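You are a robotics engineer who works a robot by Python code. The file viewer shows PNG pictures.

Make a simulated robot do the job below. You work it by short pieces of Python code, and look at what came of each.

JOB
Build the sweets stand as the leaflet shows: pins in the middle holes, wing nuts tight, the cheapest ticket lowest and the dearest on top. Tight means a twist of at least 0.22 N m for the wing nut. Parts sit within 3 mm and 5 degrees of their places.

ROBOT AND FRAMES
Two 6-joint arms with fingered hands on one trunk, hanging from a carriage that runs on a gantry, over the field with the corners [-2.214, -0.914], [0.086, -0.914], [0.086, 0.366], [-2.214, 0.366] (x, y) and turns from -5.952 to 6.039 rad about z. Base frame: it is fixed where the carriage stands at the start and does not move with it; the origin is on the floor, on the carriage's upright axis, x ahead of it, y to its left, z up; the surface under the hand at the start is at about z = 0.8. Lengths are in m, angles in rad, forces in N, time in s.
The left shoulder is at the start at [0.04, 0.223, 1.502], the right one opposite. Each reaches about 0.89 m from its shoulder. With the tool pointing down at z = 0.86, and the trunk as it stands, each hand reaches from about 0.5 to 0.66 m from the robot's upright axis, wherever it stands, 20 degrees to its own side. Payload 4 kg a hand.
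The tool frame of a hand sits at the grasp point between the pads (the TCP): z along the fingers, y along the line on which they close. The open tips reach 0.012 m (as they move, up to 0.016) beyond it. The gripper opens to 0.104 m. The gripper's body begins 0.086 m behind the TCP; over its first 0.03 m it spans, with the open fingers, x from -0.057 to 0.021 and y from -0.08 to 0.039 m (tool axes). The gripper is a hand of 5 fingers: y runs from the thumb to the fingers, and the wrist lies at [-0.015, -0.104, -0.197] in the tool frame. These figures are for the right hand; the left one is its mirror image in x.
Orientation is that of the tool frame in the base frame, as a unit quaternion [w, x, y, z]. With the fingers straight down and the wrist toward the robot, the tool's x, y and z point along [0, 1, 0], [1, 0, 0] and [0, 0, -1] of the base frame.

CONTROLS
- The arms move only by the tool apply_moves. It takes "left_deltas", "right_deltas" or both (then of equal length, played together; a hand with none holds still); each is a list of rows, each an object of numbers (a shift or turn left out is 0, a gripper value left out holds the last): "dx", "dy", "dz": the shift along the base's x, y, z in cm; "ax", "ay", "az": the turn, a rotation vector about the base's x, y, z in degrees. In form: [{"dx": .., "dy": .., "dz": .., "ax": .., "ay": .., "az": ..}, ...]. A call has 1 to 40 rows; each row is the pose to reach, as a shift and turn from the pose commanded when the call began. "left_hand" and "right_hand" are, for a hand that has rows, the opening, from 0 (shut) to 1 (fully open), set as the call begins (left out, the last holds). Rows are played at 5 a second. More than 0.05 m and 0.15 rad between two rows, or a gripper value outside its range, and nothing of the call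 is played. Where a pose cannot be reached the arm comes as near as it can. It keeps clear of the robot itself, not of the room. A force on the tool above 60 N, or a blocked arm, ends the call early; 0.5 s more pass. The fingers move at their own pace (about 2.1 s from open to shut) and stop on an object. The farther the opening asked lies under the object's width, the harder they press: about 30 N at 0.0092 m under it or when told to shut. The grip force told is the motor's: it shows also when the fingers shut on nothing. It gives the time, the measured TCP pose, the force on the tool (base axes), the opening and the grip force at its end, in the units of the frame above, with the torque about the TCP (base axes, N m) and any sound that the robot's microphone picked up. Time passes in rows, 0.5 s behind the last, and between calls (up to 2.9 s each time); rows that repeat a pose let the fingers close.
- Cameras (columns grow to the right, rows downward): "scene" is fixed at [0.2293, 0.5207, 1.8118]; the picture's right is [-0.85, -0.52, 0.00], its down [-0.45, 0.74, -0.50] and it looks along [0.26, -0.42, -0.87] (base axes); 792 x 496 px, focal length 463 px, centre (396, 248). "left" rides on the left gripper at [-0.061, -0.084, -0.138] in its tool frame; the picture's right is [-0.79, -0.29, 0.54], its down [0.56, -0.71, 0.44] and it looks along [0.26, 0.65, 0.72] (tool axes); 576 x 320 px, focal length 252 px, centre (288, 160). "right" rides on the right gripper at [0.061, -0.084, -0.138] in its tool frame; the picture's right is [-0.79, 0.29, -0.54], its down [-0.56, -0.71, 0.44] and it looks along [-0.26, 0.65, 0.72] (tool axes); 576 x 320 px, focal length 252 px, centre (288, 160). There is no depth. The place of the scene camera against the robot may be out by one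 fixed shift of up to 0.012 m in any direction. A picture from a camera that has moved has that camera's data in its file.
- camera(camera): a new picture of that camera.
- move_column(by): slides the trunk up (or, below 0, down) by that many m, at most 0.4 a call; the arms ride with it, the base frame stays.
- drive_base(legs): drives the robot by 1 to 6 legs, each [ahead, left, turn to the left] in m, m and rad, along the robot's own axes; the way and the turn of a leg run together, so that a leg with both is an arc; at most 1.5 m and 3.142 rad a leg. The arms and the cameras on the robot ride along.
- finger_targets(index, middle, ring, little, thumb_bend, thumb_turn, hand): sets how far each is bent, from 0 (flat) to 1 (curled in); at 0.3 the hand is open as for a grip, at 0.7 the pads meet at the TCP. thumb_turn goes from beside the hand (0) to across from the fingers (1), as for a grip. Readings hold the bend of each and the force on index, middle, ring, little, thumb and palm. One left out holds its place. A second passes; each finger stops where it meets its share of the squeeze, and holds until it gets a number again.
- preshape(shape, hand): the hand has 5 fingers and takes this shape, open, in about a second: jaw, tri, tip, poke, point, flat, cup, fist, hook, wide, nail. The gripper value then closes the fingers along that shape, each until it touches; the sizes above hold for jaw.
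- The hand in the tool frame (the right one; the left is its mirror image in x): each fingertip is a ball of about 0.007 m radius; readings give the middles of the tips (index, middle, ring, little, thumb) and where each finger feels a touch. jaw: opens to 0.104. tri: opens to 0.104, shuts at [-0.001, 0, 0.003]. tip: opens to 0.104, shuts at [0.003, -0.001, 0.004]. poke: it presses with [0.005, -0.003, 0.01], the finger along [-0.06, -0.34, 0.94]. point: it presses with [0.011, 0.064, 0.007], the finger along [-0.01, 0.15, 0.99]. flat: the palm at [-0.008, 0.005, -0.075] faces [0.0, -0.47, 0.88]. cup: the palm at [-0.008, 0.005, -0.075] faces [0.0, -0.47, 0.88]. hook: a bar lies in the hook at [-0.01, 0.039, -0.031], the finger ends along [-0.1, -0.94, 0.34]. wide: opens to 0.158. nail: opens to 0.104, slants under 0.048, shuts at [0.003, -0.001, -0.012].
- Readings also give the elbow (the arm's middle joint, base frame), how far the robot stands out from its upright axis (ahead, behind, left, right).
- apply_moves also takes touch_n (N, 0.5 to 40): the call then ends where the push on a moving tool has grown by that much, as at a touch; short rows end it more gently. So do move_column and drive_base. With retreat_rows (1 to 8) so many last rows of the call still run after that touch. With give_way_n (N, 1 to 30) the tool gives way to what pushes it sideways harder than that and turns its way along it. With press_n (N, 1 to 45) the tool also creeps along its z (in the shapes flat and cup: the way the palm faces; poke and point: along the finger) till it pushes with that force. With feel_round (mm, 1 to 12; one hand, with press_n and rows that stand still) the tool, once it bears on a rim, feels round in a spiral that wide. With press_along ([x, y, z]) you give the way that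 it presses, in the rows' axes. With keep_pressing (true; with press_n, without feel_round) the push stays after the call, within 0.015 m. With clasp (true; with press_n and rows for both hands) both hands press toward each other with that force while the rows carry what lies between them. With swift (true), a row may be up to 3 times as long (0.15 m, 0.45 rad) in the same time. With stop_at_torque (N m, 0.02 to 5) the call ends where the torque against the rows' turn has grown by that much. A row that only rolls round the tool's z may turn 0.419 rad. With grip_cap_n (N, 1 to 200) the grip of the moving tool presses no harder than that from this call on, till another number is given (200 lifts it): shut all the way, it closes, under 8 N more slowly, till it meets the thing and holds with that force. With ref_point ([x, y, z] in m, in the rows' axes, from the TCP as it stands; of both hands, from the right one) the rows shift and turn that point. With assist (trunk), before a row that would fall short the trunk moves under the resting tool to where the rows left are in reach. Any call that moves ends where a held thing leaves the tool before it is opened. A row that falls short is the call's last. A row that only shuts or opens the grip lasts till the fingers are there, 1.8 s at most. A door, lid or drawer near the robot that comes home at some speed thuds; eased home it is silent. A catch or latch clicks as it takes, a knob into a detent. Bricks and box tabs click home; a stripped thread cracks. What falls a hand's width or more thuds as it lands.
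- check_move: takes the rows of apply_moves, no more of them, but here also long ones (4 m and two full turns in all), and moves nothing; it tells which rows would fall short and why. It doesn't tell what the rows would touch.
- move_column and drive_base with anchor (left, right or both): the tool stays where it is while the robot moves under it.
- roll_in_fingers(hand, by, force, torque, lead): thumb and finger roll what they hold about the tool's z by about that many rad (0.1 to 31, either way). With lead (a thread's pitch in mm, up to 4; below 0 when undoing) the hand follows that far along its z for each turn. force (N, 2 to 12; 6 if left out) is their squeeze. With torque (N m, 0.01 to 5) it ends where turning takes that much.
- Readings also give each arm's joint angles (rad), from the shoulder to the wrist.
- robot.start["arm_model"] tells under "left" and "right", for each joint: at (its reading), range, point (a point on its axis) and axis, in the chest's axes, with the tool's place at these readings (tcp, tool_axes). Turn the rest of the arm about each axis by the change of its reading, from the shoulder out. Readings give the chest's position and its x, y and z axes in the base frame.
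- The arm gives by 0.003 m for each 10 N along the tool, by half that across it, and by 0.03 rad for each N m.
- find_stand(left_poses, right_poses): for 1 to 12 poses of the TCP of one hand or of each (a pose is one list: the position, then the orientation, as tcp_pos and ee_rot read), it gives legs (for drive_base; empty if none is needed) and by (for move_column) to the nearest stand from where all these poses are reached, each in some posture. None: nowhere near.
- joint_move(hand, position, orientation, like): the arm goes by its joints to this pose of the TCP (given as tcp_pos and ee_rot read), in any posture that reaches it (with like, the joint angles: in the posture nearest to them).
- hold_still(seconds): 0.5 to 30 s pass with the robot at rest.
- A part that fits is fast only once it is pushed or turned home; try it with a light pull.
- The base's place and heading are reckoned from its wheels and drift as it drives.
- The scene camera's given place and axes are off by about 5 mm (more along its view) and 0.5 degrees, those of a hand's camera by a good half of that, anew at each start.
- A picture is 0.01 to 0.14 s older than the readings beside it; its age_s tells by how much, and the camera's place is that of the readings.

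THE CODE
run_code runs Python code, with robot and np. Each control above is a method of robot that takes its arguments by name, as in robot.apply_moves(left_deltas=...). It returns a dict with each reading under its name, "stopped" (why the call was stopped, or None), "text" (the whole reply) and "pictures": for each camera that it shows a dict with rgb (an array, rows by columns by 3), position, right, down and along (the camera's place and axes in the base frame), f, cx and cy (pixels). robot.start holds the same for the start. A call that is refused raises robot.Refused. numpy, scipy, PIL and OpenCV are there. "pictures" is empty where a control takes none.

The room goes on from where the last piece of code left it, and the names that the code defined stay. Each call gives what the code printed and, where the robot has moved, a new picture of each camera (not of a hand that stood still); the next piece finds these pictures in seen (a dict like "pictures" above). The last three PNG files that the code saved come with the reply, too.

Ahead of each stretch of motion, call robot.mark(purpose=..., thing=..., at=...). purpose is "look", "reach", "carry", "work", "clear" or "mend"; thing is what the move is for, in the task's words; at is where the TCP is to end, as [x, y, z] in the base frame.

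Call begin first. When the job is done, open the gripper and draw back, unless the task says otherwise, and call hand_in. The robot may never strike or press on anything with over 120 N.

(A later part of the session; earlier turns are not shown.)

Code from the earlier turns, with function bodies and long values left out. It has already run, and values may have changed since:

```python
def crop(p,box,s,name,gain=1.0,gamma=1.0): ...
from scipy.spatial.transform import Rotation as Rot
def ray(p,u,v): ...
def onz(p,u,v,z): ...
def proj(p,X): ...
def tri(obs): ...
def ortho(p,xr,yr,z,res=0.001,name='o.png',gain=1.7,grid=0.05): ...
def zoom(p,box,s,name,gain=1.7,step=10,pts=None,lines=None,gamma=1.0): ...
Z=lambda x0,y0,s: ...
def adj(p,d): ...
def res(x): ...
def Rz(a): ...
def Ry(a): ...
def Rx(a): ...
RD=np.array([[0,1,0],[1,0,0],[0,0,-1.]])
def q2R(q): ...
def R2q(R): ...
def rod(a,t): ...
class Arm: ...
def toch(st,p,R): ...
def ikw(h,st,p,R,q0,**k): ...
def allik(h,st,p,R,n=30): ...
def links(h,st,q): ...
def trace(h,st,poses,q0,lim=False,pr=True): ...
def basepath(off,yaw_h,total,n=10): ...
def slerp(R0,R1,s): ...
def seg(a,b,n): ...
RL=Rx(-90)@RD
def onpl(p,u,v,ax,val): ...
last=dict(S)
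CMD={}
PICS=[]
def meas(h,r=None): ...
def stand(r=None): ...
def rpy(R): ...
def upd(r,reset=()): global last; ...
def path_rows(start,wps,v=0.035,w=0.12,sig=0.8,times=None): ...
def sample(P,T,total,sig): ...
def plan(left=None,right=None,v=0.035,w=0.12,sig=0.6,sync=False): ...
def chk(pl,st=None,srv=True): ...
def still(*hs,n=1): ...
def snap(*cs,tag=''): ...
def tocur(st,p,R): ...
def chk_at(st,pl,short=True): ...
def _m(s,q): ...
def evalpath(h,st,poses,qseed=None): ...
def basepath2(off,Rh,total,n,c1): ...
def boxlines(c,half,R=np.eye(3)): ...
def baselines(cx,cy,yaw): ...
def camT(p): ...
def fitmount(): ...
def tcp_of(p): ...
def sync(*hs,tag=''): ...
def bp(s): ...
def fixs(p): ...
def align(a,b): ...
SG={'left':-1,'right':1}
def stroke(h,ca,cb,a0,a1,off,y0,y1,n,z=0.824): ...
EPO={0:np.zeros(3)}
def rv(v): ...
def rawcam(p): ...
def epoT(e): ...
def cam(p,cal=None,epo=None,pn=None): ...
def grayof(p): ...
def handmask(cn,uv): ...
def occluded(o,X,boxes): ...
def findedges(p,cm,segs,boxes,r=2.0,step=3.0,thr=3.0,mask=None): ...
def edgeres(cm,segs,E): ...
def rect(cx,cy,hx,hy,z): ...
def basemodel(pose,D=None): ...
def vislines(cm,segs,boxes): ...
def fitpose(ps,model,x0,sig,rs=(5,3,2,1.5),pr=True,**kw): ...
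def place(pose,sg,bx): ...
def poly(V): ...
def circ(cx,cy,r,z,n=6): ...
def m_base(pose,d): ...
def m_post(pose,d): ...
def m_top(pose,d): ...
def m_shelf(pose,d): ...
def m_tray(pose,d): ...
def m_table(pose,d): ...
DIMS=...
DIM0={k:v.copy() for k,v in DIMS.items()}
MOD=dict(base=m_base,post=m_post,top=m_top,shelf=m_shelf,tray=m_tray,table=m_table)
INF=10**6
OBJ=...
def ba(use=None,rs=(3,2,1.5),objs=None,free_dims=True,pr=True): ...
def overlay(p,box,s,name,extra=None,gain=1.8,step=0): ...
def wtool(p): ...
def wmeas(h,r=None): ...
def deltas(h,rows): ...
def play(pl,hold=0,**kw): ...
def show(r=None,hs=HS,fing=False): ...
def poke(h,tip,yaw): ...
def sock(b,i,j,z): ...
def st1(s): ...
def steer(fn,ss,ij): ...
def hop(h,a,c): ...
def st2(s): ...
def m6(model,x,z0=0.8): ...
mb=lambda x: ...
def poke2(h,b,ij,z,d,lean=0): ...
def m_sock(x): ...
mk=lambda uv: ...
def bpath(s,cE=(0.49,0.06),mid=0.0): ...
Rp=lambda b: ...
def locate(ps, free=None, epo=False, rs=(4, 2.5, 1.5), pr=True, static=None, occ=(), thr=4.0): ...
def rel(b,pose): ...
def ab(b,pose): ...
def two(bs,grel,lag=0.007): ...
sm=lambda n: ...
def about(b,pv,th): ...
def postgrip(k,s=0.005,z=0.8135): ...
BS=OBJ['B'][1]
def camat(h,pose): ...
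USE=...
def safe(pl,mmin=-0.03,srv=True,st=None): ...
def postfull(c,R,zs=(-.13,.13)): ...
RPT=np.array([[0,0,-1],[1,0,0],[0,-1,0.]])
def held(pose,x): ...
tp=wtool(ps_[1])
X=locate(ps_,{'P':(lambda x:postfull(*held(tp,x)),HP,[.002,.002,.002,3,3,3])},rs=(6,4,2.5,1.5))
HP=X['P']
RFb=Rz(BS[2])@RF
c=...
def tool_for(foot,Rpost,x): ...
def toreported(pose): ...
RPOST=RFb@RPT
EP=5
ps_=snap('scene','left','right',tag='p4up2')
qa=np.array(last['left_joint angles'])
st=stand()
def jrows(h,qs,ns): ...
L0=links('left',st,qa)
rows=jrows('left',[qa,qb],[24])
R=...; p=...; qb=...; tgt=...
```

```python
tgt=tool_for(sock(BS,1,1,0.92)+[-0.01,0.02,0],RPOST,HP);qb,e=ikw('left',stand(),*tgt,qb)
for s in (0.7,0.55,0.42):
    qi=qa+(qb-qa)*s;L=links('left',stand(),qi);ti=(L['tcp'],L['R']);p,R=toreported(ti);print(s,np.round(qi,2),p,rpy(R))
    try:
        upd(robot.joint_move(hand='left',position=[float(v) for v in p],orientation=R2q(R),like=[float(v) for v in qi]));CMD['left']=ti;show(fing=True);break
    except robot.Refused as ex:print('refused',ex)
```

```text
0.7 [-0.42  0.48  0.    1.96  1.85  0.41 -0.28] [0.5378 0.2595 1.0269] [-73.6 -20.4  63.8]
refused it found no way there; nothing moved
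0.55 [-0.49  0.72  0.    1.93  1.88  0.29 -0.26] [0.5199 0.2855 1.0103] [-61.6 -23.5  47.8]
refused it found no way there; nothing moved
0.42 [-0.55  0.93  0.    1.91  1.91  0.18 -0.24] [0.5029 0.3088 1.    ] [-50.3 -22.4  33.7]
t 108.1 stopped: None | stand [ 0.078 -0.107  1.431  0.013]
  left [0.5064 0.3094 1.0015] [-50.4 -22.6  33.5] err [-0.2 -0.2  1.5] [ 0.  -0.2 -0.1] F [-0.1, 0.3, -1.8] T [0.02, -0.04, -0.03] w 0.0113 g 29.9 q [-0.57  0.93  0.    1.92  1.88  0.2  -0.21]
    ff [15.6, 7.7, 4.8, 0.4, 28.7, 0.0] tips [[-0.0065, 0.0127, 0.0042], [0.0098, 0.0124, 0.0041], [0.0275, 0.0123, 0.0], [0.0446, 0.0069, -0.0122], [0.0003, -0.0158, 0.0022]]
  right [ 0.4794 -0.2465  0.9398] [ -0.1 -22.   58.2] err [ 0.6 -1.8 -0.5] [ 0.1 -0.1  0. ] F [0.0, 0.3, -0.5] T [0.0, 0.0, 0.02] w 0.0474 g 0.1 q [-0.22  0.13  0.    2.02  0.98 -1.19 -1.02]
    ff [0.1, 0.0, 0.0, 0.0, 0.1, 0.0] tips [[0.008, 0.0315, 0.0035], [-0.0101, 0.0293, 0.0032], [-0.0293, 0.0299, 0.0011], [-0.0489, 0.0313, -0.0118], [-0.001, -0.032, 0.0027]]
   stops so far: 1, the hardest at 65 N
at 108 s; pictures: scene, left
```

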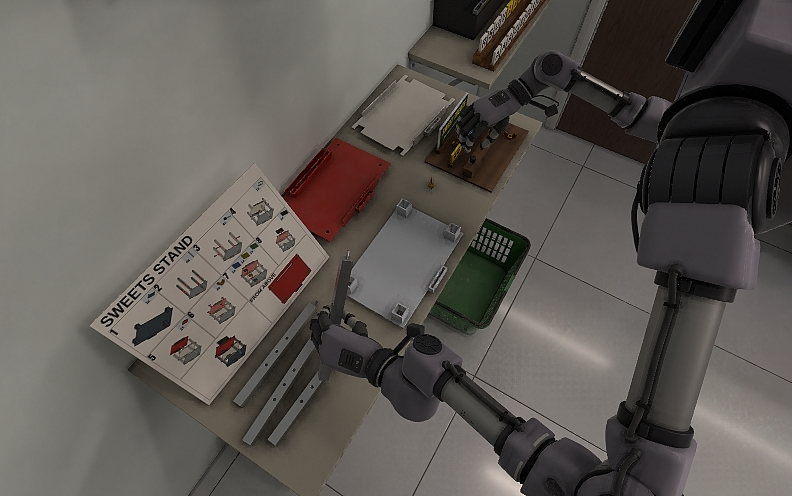

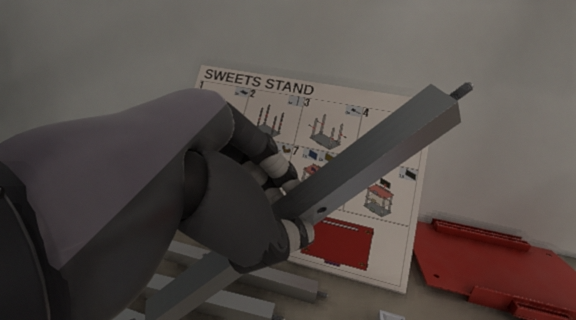

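```python
qa=np.array(last['left_joint angles']);st=stand()
tg1=tool_for(sock(BS,1,1,0.895),RPOST,HP);qb,e=ikw('left',st,*tg1,qb)
rows=jrows('left',[qa,qb],[4]);d0=CMD['left'][0]-links('left',st,qa)['tcp']
wp=[(p+d0*(1-(i+1)/4)+[0,0,0.012*np.sin(np.pi*(i+1)/4)],R) for i,(p,R) in enumerate(rows)]
tg2=tool_for(sock(BS,1,1,0.868),RPOST,HP)
pl=safe(plan(left=wp+[tg2+(0.015,)]));print(min((lambda cR:(cR[0]-cR[1][:,2]*.13)[2])(held(r,HP)) for r in pl['left']))
play(pl,hold=1);show(hs=['left'],fing=True)
def lookpost(tag,ij,cams=('scene','left','right'),pics=True,others=()):
    global HP
    ps_=snap(*cams,tag=tag);pl_=[p for p in ps_ if p['cam']=='left'][0]
    tp=wtool(pl_);X=locate(ps_,{'P':(lambda x:postfull(*held(tp,x)),HP,[.002,.002,.002,2,2,2])},rs=(5,3,2,1.5))
    c,R=held(tp,X['P']);foot=c-R[:,2]*.13;tp2=wtool(pl_)
    HP=np.r_[tp2[1].T@(c-tp2[0]),Rot.from_matrix(tp2[1].T@R@RPT.T).as_rotvec(degrees=True)]
    print('HP',HP,'\nfoot',foot,'off socket',np.round((foot-sock(BS,*ij,.8425))*1000,1),'rot',Rot.from_matrix(R@RPOST.T).as_rotvec(degrees=True),'tool err',np.round((tp2[0]-CMD['left'][0])*1000,1))
    if pics:
        for p,n in zip(ps_,'abc'):
            if p['cam']=='left':continue
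            uv=proj(cam(p),sock(BS,*ij,0.87));w=45 if p['cam']=='scene' else 55
            overlay(p,(uv[0]-w,uv[1]-w,uv[0]+w,uv[1]+w),360/w,n+'.png',extra=[postfull(c,R)],gain=1.8)
    return c,R,ps_
c,R,ps_=lookpost('p4above',(1,1))
```

```text
left 14 rows m 0.08 |q6| 0.19 dq 0.13 end [-0.22 -0.12  0.    1.81  1.46  0.6  -0.07]
0.8680000000000001
t 111.4 stopped: None | stand [ 0.078 -0.108  1.431  0.013]
  left [0.5766 0.1865 1.0177] [-88.3  -3.1  89.8] err [-0.8 -1.   2. ] [ 0.  -0.1 -0.1] F [-0.4, 0.3, -2.2] T [0.04, -0.03, -0.03] w 0.0114 g 30.2 q [-0.24 -0.12  0.    1.83  1.46  0.6  -0.07]
    ff [15.5, 8.8, 4.1, 0.9, 28.6, 0.0] tips [[-0.0065, 0.0127, 0.0042], [0.0098, 0.0124, 0.0041], [0.0275, 0.0123, 0.0], [0.0446, 0.0069, -0.0122], [0.0003, -0.0158, 0.0022]]
   stops so far: 1, the hardest at 65 N
P [ 0.0176 -0.0014  0.0034  1.4886 -1.6679 -2.9804] +- [0.0005 0.0004 0.0002 0.4108 0.1546 0.1663]
epo [ 0.0031  0.0008 -0.0021] s/P:38(0.13) l/P:44(0.07) r/P:38(0.06) r/P1:17(0.09) r/P2:19(0.06) r/P3:16(0.27) r/T:9(0.46) r/TR:11(0.21) r/B:144(0.19)
HP [ 0.0176 -0.0015  0.0036  1.4895 -1.6615 -2.9801] 
foot [0.5787 0.186  0.8699] off socket [-0.6 -0.8 27.4] rot [ 0.0456  0.1418 -0.9092] tool err [-1.5 -1.1  1.9]
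at 111 s; pictures: scene, left, a.png, c.png
```

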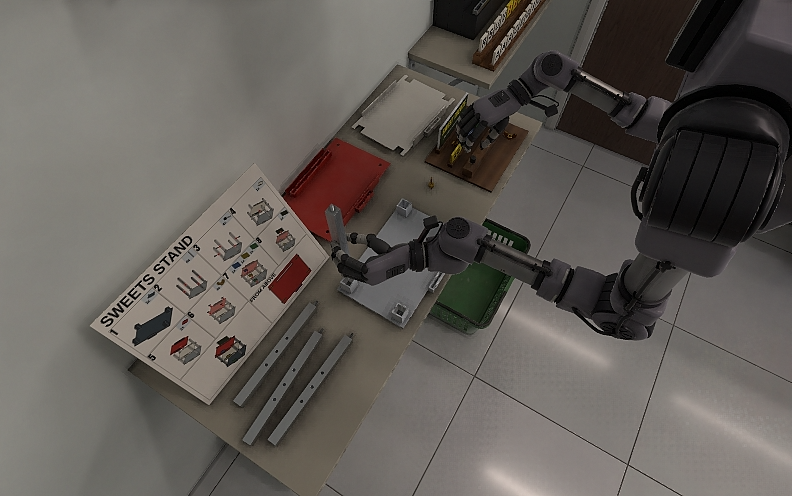

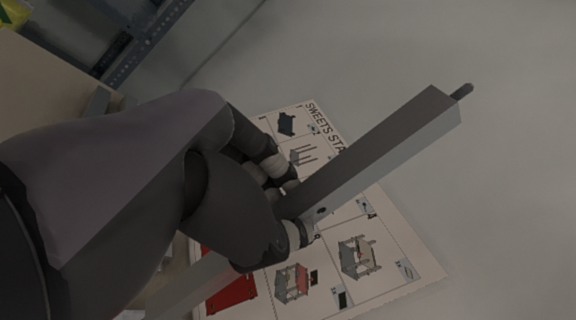

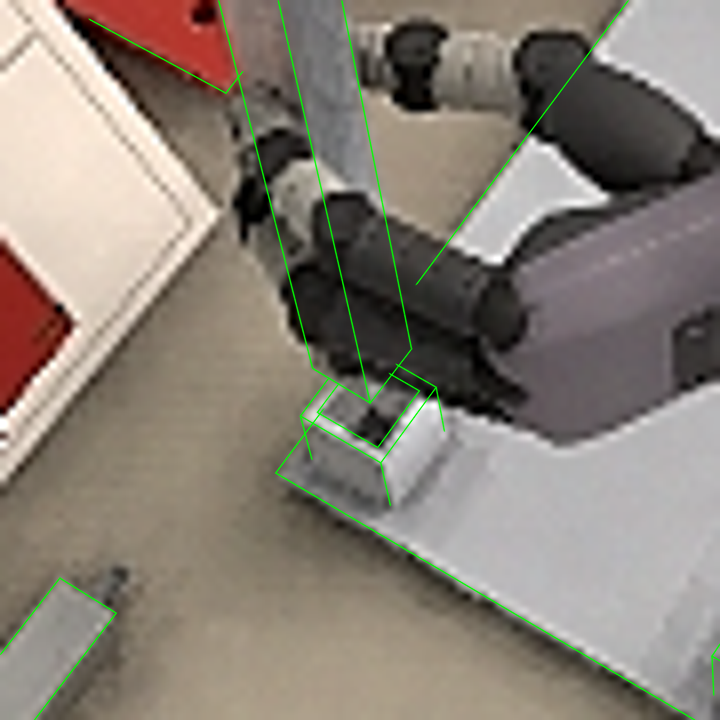

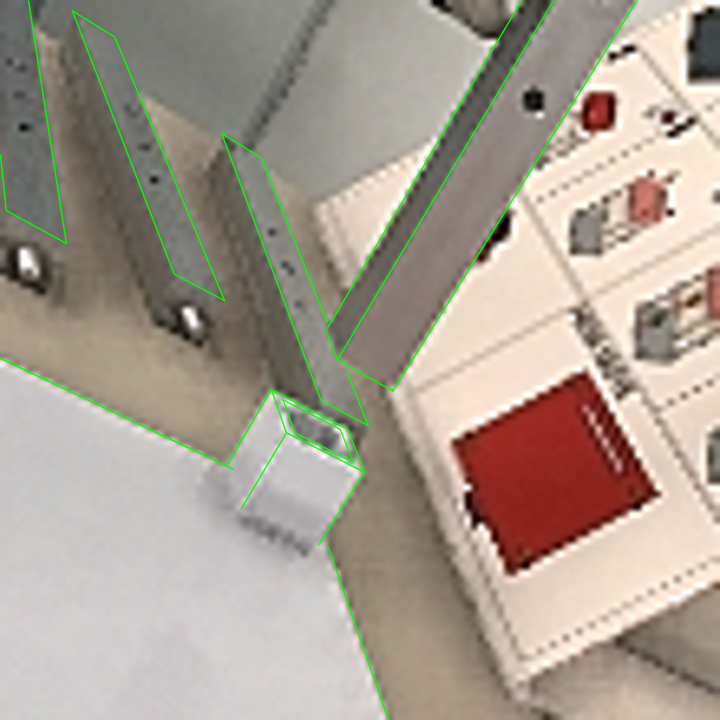

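```python
def correct(c,R,ij,z):
    # the commanded tool pose that brings the measured post onto the socket's axis with its foot at z
    foot=c-R[:,2]*.13;dR=RPOST@R.T;p,Rt=CMD['left'];return (sock(BS,*ij,z)+dR@(p-foot),dR@Rt)
FOOT0=None
def footz():
    cc,RR_=held(wmeas('left'),HP);return cc-RR_[:,2]*.13
t1=correct(c,R,(1,1),0.849);t2=correct(c,R,(1,1),0.815)
robot.mark(purpose='carry',thing='first post into the far left socket',at=[float(x) for x in t2[0]])
play(plan(left=[t1],v=0.008,sig=0.4));print(footz())
r=play(plan(left=[t2],v=0.003,sig=0),touch_n=3);show(hs=['left'],fing=True);print(footz())
```

```text
[0.5812 0.1879 0.8469]
t 115.5 stopped: None | stand [ 0.078 -0.108  1.431  0.013]
  left [0.5768 0.1885 0.96  ] [-88.2  -3.2  90.7] err [-0.8  0.2 -0.8] [ 0.1  0.1 -0.1] F [-0.4, 0.7, -2.0] T [0.01, 0.05, -0.02] w 0.0114 g 29.9 q [-0.17 -0.14  0.    1.56  1.19  0.68  0.24]
    ff [15.6, 8.6, 3.3, 1.1, 27.7, 0.0] tips [[-0.0065, 0.0127, 0.0042], [0.0098, 0.0124, 0.0041], [0.0275, 0.0123, 0.0], [0.0446, 0.0069, -0.0122], [0.0003, -0.0158, 0.0022]]
   stops so far: 1, the hardest at 65 N
[0.5796 0.1885 0.8123]
at 116 s; pictures: scene, left
```

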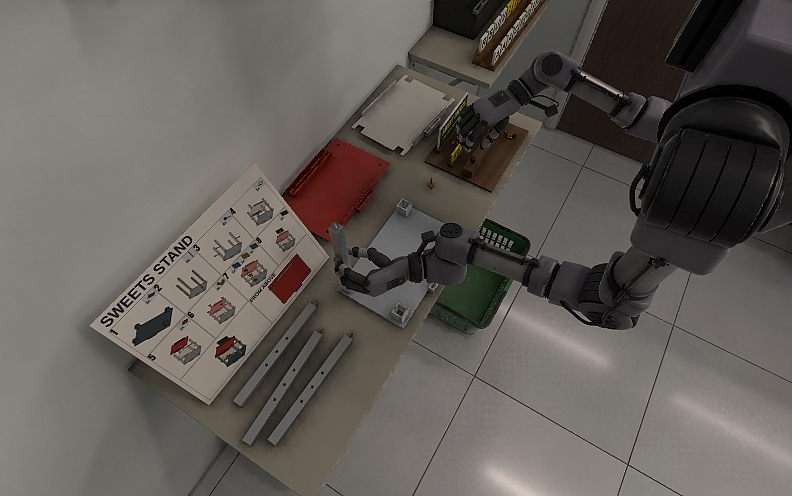

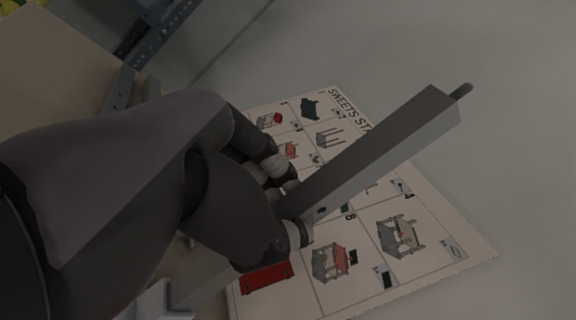

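```python
robot.mark(purpose='work',thing='first post: press home',at=[float(x) for x in CMD['left'][0]-[0,0,0.007]])
p,R_=CMD['left']
r=play(plan(left=[(p-[0,0,0.016],R_)],v=0.002,sig=0),touch_n=12);show(hs=['left'],fing=True);print(footz())
c,R,ps_=lookpost('p4in',(1,1))
```

```text
t 117.6 stopped: stopped in row 8 (left hand): the force on the tool changed by as much as was asked; the commanded pose now lies on the row's line, as far along as the tool got | stand [ 0.078 -0.107  1.431  0.013]
  left [0.5769 0.1885 0.9544] [-88.6  -3.3  91. ] err [0. 0. 0.] [0. 0. 0.] F [-1.0, 0.5, 2.5] T [-0.01, 0.07, 0.02] w 0.0114 g 30.1 q [-0.16 -0.14  0.    1.52  1.15  0.69  0.28]
    ff [16.3, 8.4, 2.7, 1.0, 27.6, 0.0] tips [[-0.0065, 0.0127, 0.0042], [0.0098, 0.0124, 0.0041], [0.0275, 0.0123, 0.0], [0.0446, 0.0069, -0.0122], [-0.0015, -0.0162, 0.003]]
   stops so far: 1, the hardest at 65 N | stopped in row 8 (left hand): the force on the tool changed by as much as was asked; the commanded pose now lies on the row's line, as far along as the tool got
[0.5805 0.1887 0.8067]
P [ 0.0172 -0.002   0.0034  1.6487 -1.1558 -3.8666] +- [0.0005 0.0003 0.0002 0.4309 0.1832 0.1828]
epo [ 0.0031  0.0008 -0.0021] s/P:36(0.14) l/P:44(0.10) l/P3:8(0.20) r/P:40(0.06) r/P1:16(0.13) r/P2:12(0.13) r/P3:11(0.28) r/T:9(0.41) r/TR:13(0.32) r/B:140(0.16)
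HP [ 0.017  -0.0021  0.0031  1.5985 -1.1238 -3.8633] 
foot [0.579  0.1859 0.8078] off socket [ -0.2  -0.9 -34.7] rot [-0.6137  0.4116  0.1022] tool err [ 0.4 -0.2  0.6]
at 118 s; pictures: scene, left, a.png, c.png
```

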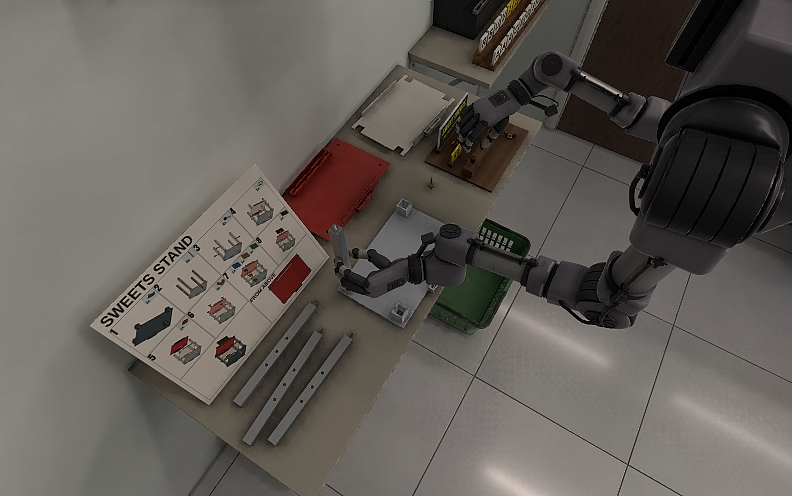

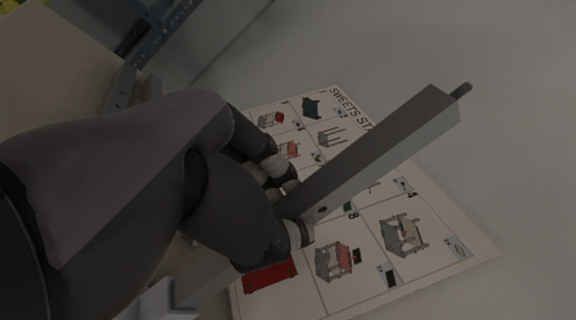

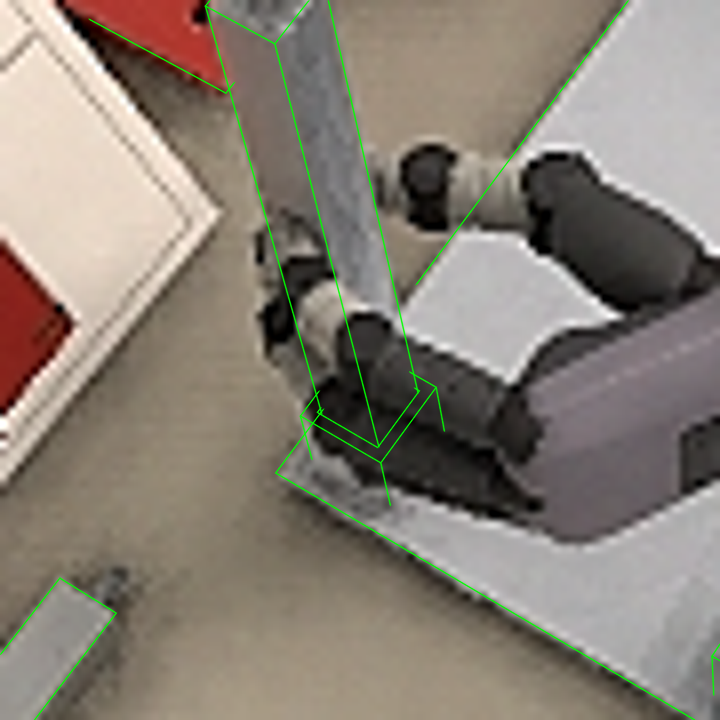

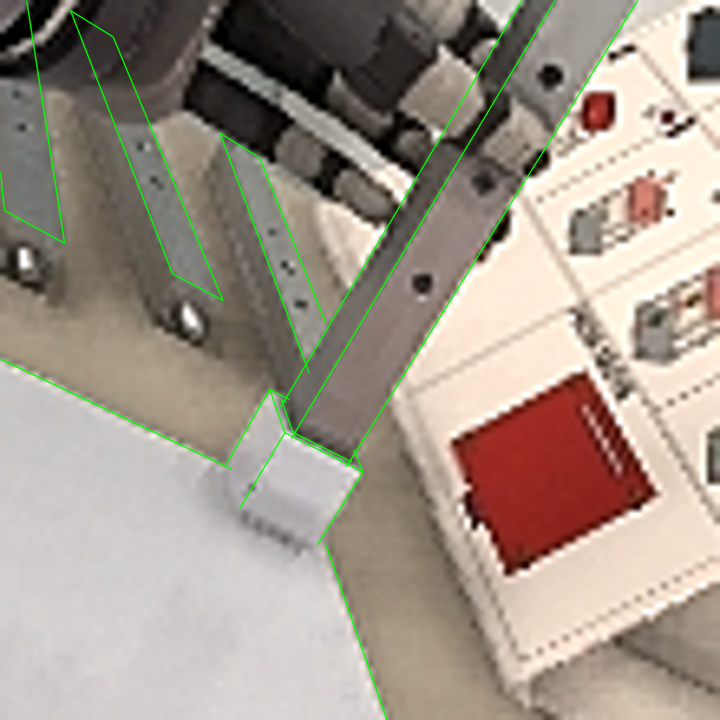

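```python
p,R_=CMD['left']
play({'left':[(p-[0,0,d],R_) for d in (0.002,0.004,0.0055)]},hold=1);show(hs=['left'])
play({'left':[(p-[0,0,d],R_) for d in (0.002,-0.001,-0.003)]},hold=1);show(hs=['left'],fing=True)
c,R,ps_=lookpost('p4pull',(1,1),pics=False)
```

```text
t 118.5 stopped: None | stand [ 0.079 -0.107  1.431  0.013]
  left [0.5788 0.1895 0.9539] [-88.6  -3.2  91.1] err [1.9 1.  5. ] [-0.1 -0.   0.1] F [-2.0, -1.2, 15.6] T [0.03, 0.06, -0.03] w 0.0114 g 29.8 q [-0.15 -0.14  0.    1.52  1.15  0.69  0.28]
   stops so far: 1, the hardest at 65 N
t 119.4 stopped: None | stand [ 0.078 -0.108  1.431  0.013]
  left [0.5772 0.1885 0.9551] [-88.   -3.   90.9] err [ 0.3 -0.  -2.3] [-0.2  0.6 -0.1] F [-0.5, -0.3, -1.2] T [-0.05, 0.0, 0.0] w 0.0114 g 30.6 q [-0.16 -0.14  0.    1.54  1.18  0.68  0.25]
    ff [16.3, 8.9, 3.3, 0.4, 29.1, 0.0] tips [[-0.0064, 0.0122, 0.0044], [0.0098, 0.0124, 0.0041], [0.0275, 0.0123, 0.0], [0.0446, 0.0069, -0.0122], [-0.0002, -0.0159, 0.0025]]
   stops so far: 1, the hardest at 65 N
P [ 0.0174 -0.0018  0.0028  1.6488 -1.847  -3.3093] +- [0.0005 0.0003 0.0002 0.4297 0.1816 0.1795]
epo [ 0.0031  0.0008 -0.0021] s/P:35(0.14) l/P:45(0.09) l/P2:3(0.21) l/P3:10(0.11) r/P:37(0.06) r/P1:15(0.11) r/P2:14(0.12) r/P3:11(0.24) r/T:9(0.45) r/TR:11(0.30) r/B:140(0.17)
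HP [ 0.0176 -0.0021  0.0031  1.6299 -1.8283 -3.3452] 
foot [0.5789 0.1861 0.8078] off socket [ -0.3  -0.6 -34.7] rot [-0.3746  0.2485  0.0573] tool err [ 0.1 -0.4 -1.8]
at 119 s; pictures: scene
```

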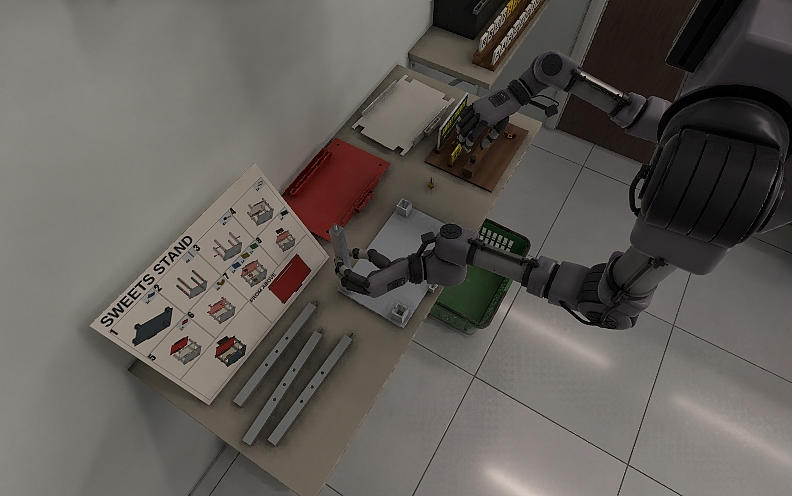

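```python
p2,_=CMD['left']
play({'left':[(p2+[0,0,d],R_) for d in (0.0012,0.0025)]},hold=2);show(hs=['left'])
c,R,ps_=lookpost('p4pull2',(1,1),pics=False)
```

```text
t 120.3 stopped: None | stand [ 0.078 -0.108  1.431  0.013]
  left [0.5771 0.1878 0.9571] [-88.1  -3.   90.9] err [ 0.2 -0.7 -2.8] [-0.2  0.5 -0.1] F [0.2, -0.5, -1.8] T [-0.09, -0.02, 0.01] w 0.0114 g 30.0 q [-0.17 -0.14  0.    1.56  1.19  0.68  0.24]
   stops so far: 1, the hardest at 65 N
P [ 0.0176 -0.0015  0.0026  1.7201 -1.9371 -2.9495] +- [0.0005 0.0003 0.0002 0.4229 0.1724 0.1771]
epo [ 0.0031  0.0008 -0.0021] s/P:40(0.17) l/P:43(0.10) l/P3:11(0.19) r/P:35(0.05) r/P1:16(0.11) r/P2:12(0.12) r/P3:11(0.23) r/T:9(0.47) r/TR:10(0.22) r/B:138(0.18)
HP [ 0.0178 -0.0019  0.0032  1.7326 -1.9366 -2.998 ] 
foot [0.5794 0.1869 0.8102] off socket [  0.2   0.2 -32.3] rot [ 0.0076  0.0403 -0.0893] tool err [-0.  -0.7 -1.7]
at 120 s; pictures: scene, left
```

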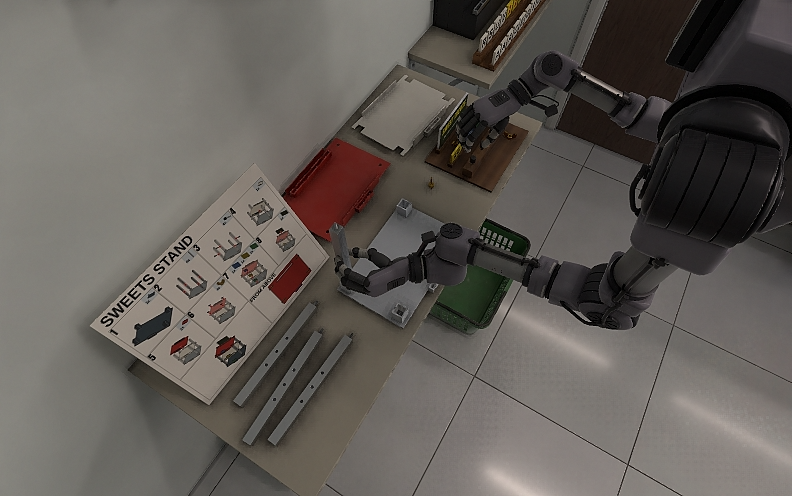

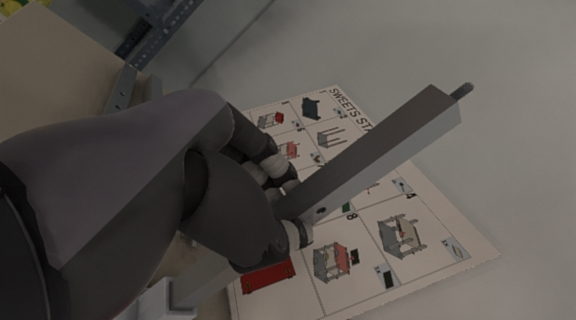

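```python
def handsph(h,w):
    s=[];o=0.007+w/2
    for x0,x1,z0 in((.008,.013,.004),(-.01,-.008,.004),(-.028,-.028,0),(-.049,-.047,-.013)):
        P=[np.array([x0,o,z0]),np.array([x0*.7+x1*.3,o+.007-w*.06,z0-.02]),np.array([(x0+x1)/2,o*.72+.022,z0-.043]),np.array([x1,.028,-.085])]
        s+=[(P[0],.0075),(P[1],.009),((P[1]+P[2])/2,.009),(P[2],.01),((P[2]+P[3])/2,.01),(P[3],.011)]
    s+=[(np.array([0,-o,.003]),.0078),(np.array([.001,-o*.92-.011,-.018]),.0095),(np.array([.003,-o*.62-.027,-.04]),.012),(np.array([.005,-o*.3-.042,-.065]),.017),(np.array([.004,-.055,-.095]),.021)]
    for x in(.006,-.017,-.041):
        for y,z in((.015,-.095),(-.015,-.11),(-.042,-.124)):s.append((np.array([x,y,z]),.016))
    s+=[(np.array([-.015,-.065,-.145]),.032),(np.array([-.015,-.104,-.197]),.047),(np.array([.064,-.093,-.148]),.019),(np.array([.035,-.08,-.147]),.008)]
    P=np.array([a for a,_ in s]);P[:,0]*=SG[h];return P,np.array([r for _,r in s])
def armsph(h,st,q):
    L=links(h,st,q);P=[];Rr=[]
    for a,b,r in((L['w1'],L['fa'],.04),(L['fa'],L['el'],.058),(L['el'],L['sh'],.055)):
        for s in np.linspace(0,1,7):P.append(a+(b-a)*s);Rr.append(r)
    P.append(L['w1']);Rr.append(.047);return np.array(P),np.array(Rr)
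I3=np.eye(3)
OB={'table':([.639,.025,.7],[.25,.575,.1005],I3),'wall':([.94,0,1],[.05,2,1],I3),'leaflet':([.755,.354,.921],[.15,.21,.002],Rz(-1.4)@Ry(-54)),
 'sign':([.5965,-.363,.853],[.003,.08,.047],I3),'tickets':([.545,-.363,.83],[.003,.106,.023],I3),'rack':([.489,-.363,.82],[.015,.125,.019],I3),'pins':([.489,-.334,.85],[.008,.068,.012],I3),
 'tray':([.511,-.3624,.804],[.103,.125,.004],I3),'red':([.7785,-.032,.815],[.105,.145,.015],I3),'shelf':([.7515,-.359,.815],[.1,.135,.015],Rz(-4.7)),'base':([BS[0],BS[1],.804],[.092,.147,.0045],Rz(BS[2])),'wshelf':([.74,-.95,.7],[.155,.345,.1],I3),'letters':([.7,-1.0,.83],[.11,.33,.04],I3)}
for i in(1,-1):
    for j in(1,-1):OB['sock%d%d'%(i,j)]=(sock(BS,i,j,.8255),[.014,.014,.0175],Rz(BS[2]))
for k in('P1','P2','P3'):OB[k]=(np.r_[OBJ[k][1][:2],.811],[.01,.14,.01],Rz(OBJ[k][1][2]))
def standing(i,j):OB['post%d%d'%(i,j)]=(sock(BS,i,j,.948),[.01,.01,.14],Rz(BS[2]))
def bdist(P,Rr,box):
    c,hf,R=box;d=np.abs((P-np.array(c))@R)-np.array(hf);return np.linalg.norm(np.maximum(d,0),axis=1)+np.minimum(d.max(1),0)-Rr
def clear(h,rows,w=0.03,st=None,qs=None,load=None,skip=(),n=5,q0=None,pr=True):
    st=st or stand();qs=trace(h,st,rows,last[h+'_joint angles'] if q0 is None else q0,pr=False) if qs is None else qs
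    Ph,Rh_=handsph(h,w);best={}
    for i,((p,R),q) in enumerate(zip([r[:2] for r in rows],qs)):
        Pa,Ra=armsph(h,st,q);parts=[('hand',p+Ph@R.T,Rh_),('arm',Pa,Ra)]
        if load is not None:parts.append(('load',p+load[0]@R.T,load[1]))
        for k,bx in OB.items():
            if k in skip:continue
            for nm,P,Rr in parts:
                d=bdist(P,Rr,bx);j=int(d.argmin())
                if (k,nm) not in best or d[j]<best[k,nm][0]:best[k,nm]=(d[j],i,j)
    o=sorted(best.items(),key=lambda x:x[1][0])[:n]
    if pr:print('  clear',h,'; '.join('%s-%s%d %.0fmm@%d'%(k,nm,j,d*1000,i) for (k,nm),(d,i,j) in o))
    return o[0][1][0]
robot.mark(purpose='clear',thing='first post',at=[0.52,0.2,0.97])
p2,_=CMD['left']
play({'left':[(p2-[0,0,d],R_) for d in (0.002,0.0035)]});show(hs=['left'])
play(still('left'),left_hand=0.5);show(hs=['left'])
ps_=snap('scene','left','right',tag='p4free');CMD['left']=wtool(ps_[1])
def m_stand(x):return postfull(np.array(x[:3])+rv(np.radians(x[3:6]))@[0,0,.13],rv(np.radians(x[3:6])))
X=locate(ps_,{'P':(m_stand,np.r_[sock(BS,1,1,.808),0,0,BS[2]],[.001,.001,.002,2,2,2])});print(sock(BS,1,1,.808))
standing(1,1)
p,R_=CMD['left'];ret=(p+[-0.055,0.01,0.02],R_);pl=safe(plan(left=[ret],v=0.025));clear('left',pl['left'],0.052)
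g3=postgrip('P3',z=0.8138);hov=(g3[0]+[0,-0.01,0.085],g3[1])
qa=trace('left',stand(),pl['left'],last['left_joint angles'],pr=False)[-1];qb,e=ikw('left',stand(),*hov,[-0.2,0.7,0,1.6,0.6,-0.7,0.1]);print(qa,qb)
st=stand();rows=jrows('left',[qa,qb],[12]);clear('left',rows,0.052,qs=[qa+(qb-qa)*s for s in np.linspace(0,1,13)[1:]])
```

```text
t 121.1 stopped: None | stand [ 0.078 -0.108  1.431  0.013]
  left [0.5784 0.188  0.9548] [-88.   -2.9  91. ] err [ 1.5 -0.5 -1.6] [-0.3  0.6  0. ] F [-1.1, -1.0, -0.8] T [-0.07, -0.02, 0.0] w 0.0114 g 30.1 q [-0.16 -0.14  0.    1.54  1.18  0.68  0.25]
   stops so far: 1, the hardest at 65 N
t 122.9 stopped: None | stand [ 0.078 -0.108  1.431  0.013]
  left [0.5779 0.1889 0.956 ] [-88.1  -3.   90.9] err [ 1.   0.4 -0.4] [-0.2  0.5 -0.1] F [-0.4, 0.5, -1.1] T [0.01, -0.02, 0.01] w 0.0514 g 0.0 q [-0.16 -0.14  0.    1.54  1.18  0.68  0.25]
   stops so far: 1, the hardest at 65 N
P [ 0.5788  0.1868  0.8078 -0.0647  0.1148 -1.0895] +- [0.0004 0.0005 0.0005 0.146  0.1477 0.418 ]
epo [ 0.0031  0.0008 -0.0021] s/P:40(0.11) l/P:44(0.09) l/P2:3(0.32) l/P3:9(0.18) r/P:42(0.07) r/P1:15(0.09) r/P2:15(0.13) r/P3:12(0.33) r/T:9(0.47) r/TR:10(0.21) r/B:135(0.18)
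[0.5792 0.1868 0.808 ]
  left 5 rows m 0.06 |q6| 0.64 dq 0.09 end [-0.33 -0.12  0.    1.75  1.24  0.64  0.19]
  clear left post11-hand24 11mm@1; sock-11-hand36 61mm@0; sock11-hand18 64mm@0; base-hand39 93mm@0; P3-hand21 94mm@0
[-0.3264 -0.1247  0.      1.7528  1.2448  0.6426  0.1891] [-0.1295  0.7027  0.      1.5522  0.7606 -0.7832 -0.0925]
  clear left post11-hand24 4mm@3; P3-hand24 52mm@9; sock11-hand24 56mm@6; P2-hand6 62mm@10; P1-hand12 72mm@8
at 123 s; pictures: scene, left
```

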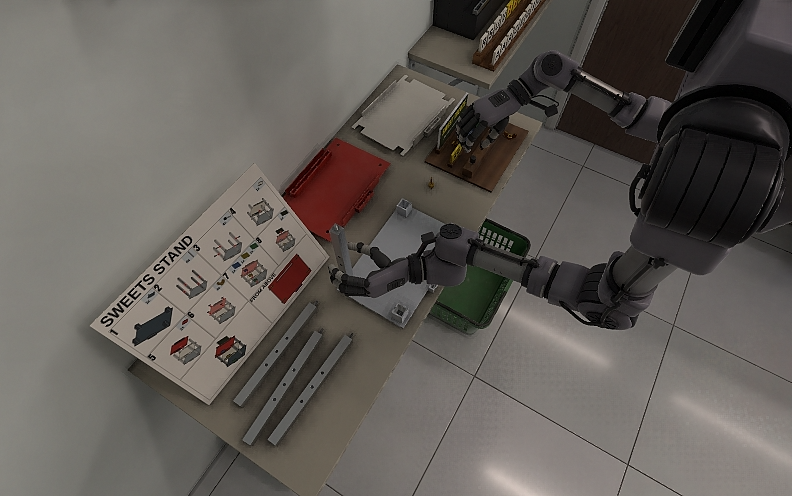

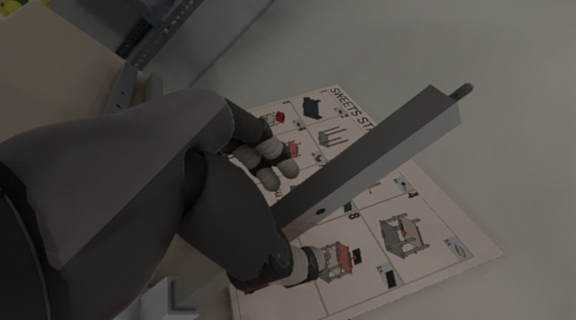

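```python
st=stand();qi=np.array([-0.48,0.62,0,1.9,1.6,0.33,0.0]);L=links('left',st,qi);print(L['tcp'],rpy(L['R']))
pl=safe(plan(left=[(p+[-0.05,0.005,0.012],R_,0.025),(L['tcp'],L['R'])]));d1=clear('left',pl['left'],0.052)
qa=trace('left',st,pl['left'],last['left_joint angles'],pr=False)[-1]
rows=jrows('left',[qa,qb],[12]);d2=clear('left',rows,0.052,qs=[qa+(qb-qa)*s for s in np.linspace(0,1,13)[1:]])
if d1>0.008 and d2>0.03:
    play(pl);show(hs=['left'])
    robot.mark(purpose='reach',thing='second post',at=[float(x) for x in g3[0]])
    pr_,Rr_=toreported(hov)
    upd(robot.joint_move(hand='left',position=[float(v) for v in pr_],orientation=R2q(Rr_),like=[float(v) for v in qb]));CMD['left']=hov;show(hs=['left'],fing=True)
    ps_=snap('scene','left','right',tag='p3hover');USE+=[q['i'] for q in ps_];MOD['stand']=lambda pose,d:postfull(np.r_[pose[:2],.938],Rz(pose[2]));DIMS['stand']=np.zeros(1);DIM0['stand']=np.zeros(1)
    OBJ['S11']=['stand',np.r_[sock(BS,1,1,0)[:2],BS[2]],ps_[0]['i'],INF]
    locate(ps_);print((wtool(ps_[1])[0]-CMD['left'][0])*1000)
```

```text
[0.5233 0.2949 1.014 ] [-67.8 -23.8  53.7]
  left 11 rows m 0.06 |q6| 0.33 dq 0.13 end [-0.48  0.62  0.    1.9   1.6   0.33 -0.  ]
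  clear left post11-hand24 12mm@1; sock-11-hand36 61mm@0; sock11-hand18 64mm@0; base-hand39 92mm@0; P3-hand21 94mm@0
  clear left P2-hand6 67mm@11; P3-hand24 68mm@10; post11-hand24 79mm@1; table-hand6 87mm@11; P1-hand6 91mm@10
t 125.5 stopped: None | stand [ 0.078 -0.107  1.431  0.013]
  left [0.5214 0.2959 1.0132] [-67.8 -23.8  53.3] err [-1.9  1.  -0.8] [-0.  -0.  -0.4] F [-0.5, 0.0, 0.0] T [0.01, -0.02, 0.0] w 0.0515 g 0.0 q [-0.5   0.62  0.    1.91  1.58  0.34  0.03]
   stops so far: 1, the hardest at 65 N
t 127.5 stopped: None | stand [ 0.078 -0.108  1.431  0.013]
  left [0.512  0.4073 0.8995] [-0.1  0.1 -2.4] err [-0.4 -1.3  0.7] [-0.1  0.1 -0. ] F [-0.3, -0.8, 0.1] T [0.03, 0.02, 0.01] w 0.0517 g 0.0 q [-0.15  0.72  0.    1.57  0.76 -0.78 -0.07]
    ff [0.2, 0.1, 0.0, 0.1, 0.0, 0.0] tips [[-0.0093, 0.0328, 0.0036], [0.0102, 0.0332, 0.0037], [0.0293, 0.0328, 0.001], [0.0493, 0.0335, -0.0124], [0.0003, -0.0337, 0.0037]]
   stops so far: 1, the hardest at 65 N
epo [ 0.0031  0.0008 -0.0021] l/P1:17(0.08) l/P2:14(0.06) l/P3:20(0.38) l/B:65(0.26) l/S11:3(0.22) r/P1:16(0.08) r/P2:20(0.15) r/P3:11(0.31) r/T:9(0.41) r/TR:10(0.21) r/B:141(0.18) r/S11:43(0.08)
[-1.2877 -0.2765  0.7898]
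at 127 s; pictures: scene, left
```

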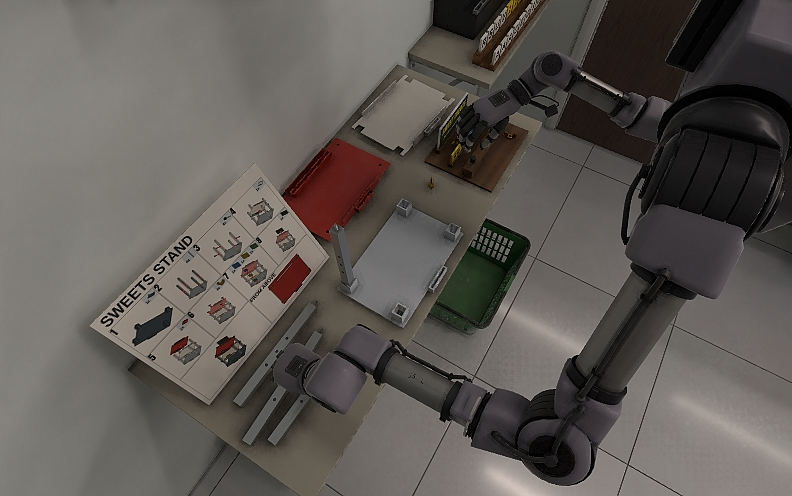

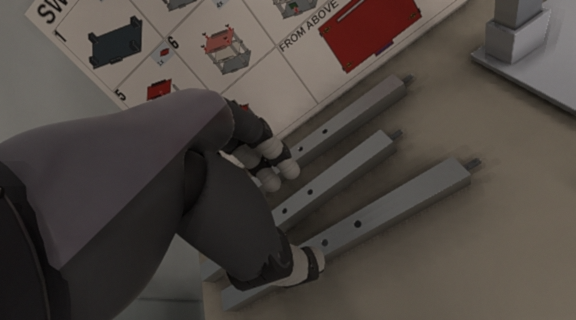

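```python
CMD['left']=(CMD['left'][0]+[-0.0008,-0.0005,0.0007],CMD['left'][1])
def pickpost(k,s=0.005,pre=True):
    global HP
    X=locate(ps_,{'P':(lambda x:m_post(x,DIMS['post']),OBJ[k][1],[.003,.003,2])},static=[n for n in OBJ if n!=k],pr=False);print(k,OBJ[k][1],X['P'])
    assert np.abs(X['P']-OBJ[k][1])[:2].max()<0.003
    g=postgrip(k,s,z=0.8142)
    robot.mark(purpose='reach',thing='post',at=[float(x) for x in g[0]])
    pl=safe(plan(left=[(g[0]+[0,0,0.026],g[1])],v=0.018));play(pl,left_hand=0.33)
    pl=plan(left=[g],v=0.005,sig=0);clear('left',pl['left'],0.035,skip=(k,),n=3);r=play(pl,touch_n=4);show(hs=['left'],fing=True)
    if r['stopped']:return False
    OBJ[k][3]=len(PICS)-1;OB.pop(k)
    play(still('left',n=5),left_hand=0.0);show(hs=['left'],fing=True)
    HP=np.array([s,-0.0015,0.003,1,-1.2,-3.])
    return last['left_finger forces'][4]>15
ok=pickpost('P3');print(ok)
```

```text
P3 [ 0.5126  0.4235 -2.3619] [ 0.5132  0.4234 -2.2474]
  left 6 rows m 0.81 |q6| 0.70 dq 0.07 end [-0.03  0.61  0.    1.31  0.82 -0.7  -0.31]
  clear left table-hand0 2mm@5; P2-hand7 8mm@5; P1-hand9 60mm@5
t 130.6 stopped: None | stand [ 0.078 -0.108  1.431  0.013]
  left [0.5124 0.4191 0.8153] [-0.2 -0.  -2.4] err [-0.   0.5  1.1] [-0.2  0.  -0. ] F [-1.5, -0.3, 0.3] T [0.01, 0.0, 0.03] w 0.0352 g 0.0 q [-0.    0.57  0.    1.22  0.86 -0.66 -0.4 ]
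    ff [0.0, 0.6, 0.0, 0.0, 0.0, 0.1] tips [[-0.0076, 0.0239, 0.0041], [0.0092, 0.0244, 0.0046], [0.0276, 0.0247, 0.0016], [0.0485, 0.0248, -0.0118], [-0.0007, -0.0246, 0.0029]]
   stops so far: 1, the hardest at 65 N
t 132.8 stopped: None | stand [ 0.078 -0.108  1.431  0.013]
  left [0.5131 0.4204 0.8149] [-0.2 -0.  -2.4] err [0.7 1.8 0.7] [-0.2  0.  -0. ] F [-0.9, 0.3, 2.0] T [0.0, 0.0, -0.05] w 0.0127 g 30.0 q [ 0.    0.57  0.    1.21  0.86 -0.66 -0.4 ]
    ff [15.8, 8.8, 3.5, 0.1, 28.2, 0.1] tips [[-0.0068, 0.0135, 0.0042], [0.0102, 0.0139, 0.004], [0.0267, 0.0142, 0.0], [0.0449, 0.009, -0.0118], [0.0002, -0.0159, 0.0018]]
   stops so far: 1, the hardest at 65 N
True
at 133 s; pictures: scene, left
```

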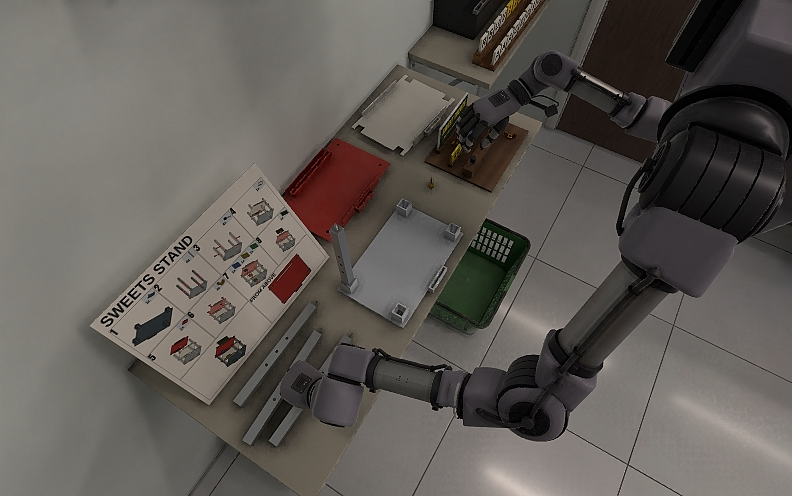

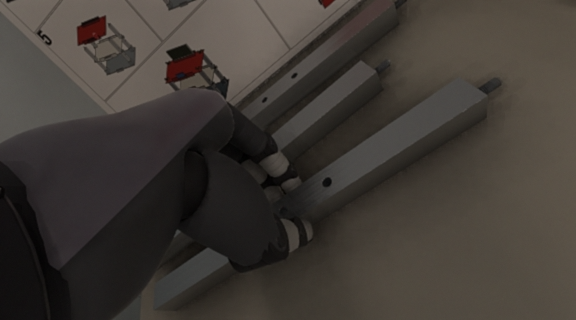

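```python
RLb=Rz(BS[2])@RL;RPOST=RLb@RPT
def postload():
    c,R=held((np.zeros(3),I3),HP);return np.array([c+R[:,2]*s for s in np.linspace(-.125,.145,19)]),np.full(19,.013)
def carry(ij,via,go=True):
    p,R=CMD['left'];t1=tool_for(sock(BS,*ij,0.89),RPOST,HP);t2=tool_for(sock(BS,*ij,0.862),RPOST,HP)
    pl=safe(plan(left=[(p+[0,0,0.045],R,0.02)]+via+[t1,t2+(0.012,)]))
    d=clear('left',pl['left'][3:],0.02,load=postload(),skip=('sock%d%d'%ij,),n=6)
    if go and d>0.012:
        robot.mark(purpose='carry',thing='post into its socket',at=[float(x) for x in t2[0]-[0,0,0.054]])
        play(pl,hold=1);show(hs=['left'],fing=True);return True
    return False
if carry((1,-1),[(np.array([0.485,0.31,0.93]),Rx(-25)@RD),(np.array([0.475,0.17,1.0]),Rx(-60)@RD),(np.array([0.51,0.03,1.025]),Rx(-83)@RD)]):
    c,R,ps_=lookpost('p3above',(1,-1))
```

```text
left 24 rows m 0.25 |q6| 0.66 dq 0.12 end [ 0.07  0.05  0.    1.45  1.68 -0.94 -0.13]
  clear left post11-hand21 34mm@11; sock-11-load0 34mm@9; table-load0 38mm@0; P2-hand6 40mm@0; P2-load0 42mm@0; base-load0 45mm@20
t 138.0 stopped: None | stand [ 0.078 -0.108  1.431  0.013]
  left [ 0.5779 -0.0603  0.9973] [-88.5  -3.    0.3] err [0.7 0.1 0.2] [0.3 0.  0.1] F [-0.3, 0.2, -1.4] T [0.03, 0.01, -0.03] w 0.0125 g 29.7 q [ 0.06  0.05  0.    1.47  1.67 -0.94 -0.13]
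    ff [16.7, 7.9, 2.1, 0.1, 26.8, 0.0] tips [[-0.0068, 0.0135, 0.0042], [0.0102, 0.0139, 0.004], [0.0275, 0.0125, 0.0001], [0.0449, 0.009, -0.0118], [-0.0014, -0.0159, 0.0027]]
   stops so far: 1, the hardest at 65 N
P [ 0.0051 -0.0002  0.0029  0.6319  0.8352 -3.4771] +- [0.0005 0.0002 0.0003 0.4236 0.1282 0.0964]
epo [ 0.0031  0.0008 -0.0021] s/P:53(0.22) l/P:51(0.24) r/P:68(0.08) r/P1:17(0.09) r/P2:20(0.24) r/TR:12(0.22) r/B:135(0.18) r/S11:25(0.09)
HP [ 0.0049 -0.0005  0.0038  0.6217  0.8568 -3.4675] 
foot [ 0.5764 -0.0584  0.8626] off socket [ 0.4  4.8 20.1] rot [2.2862 0.4782 0.5202] tool err [0.6 0.3 0.4]
at 138 s; pictures: scene, left, a.png, c.png
```

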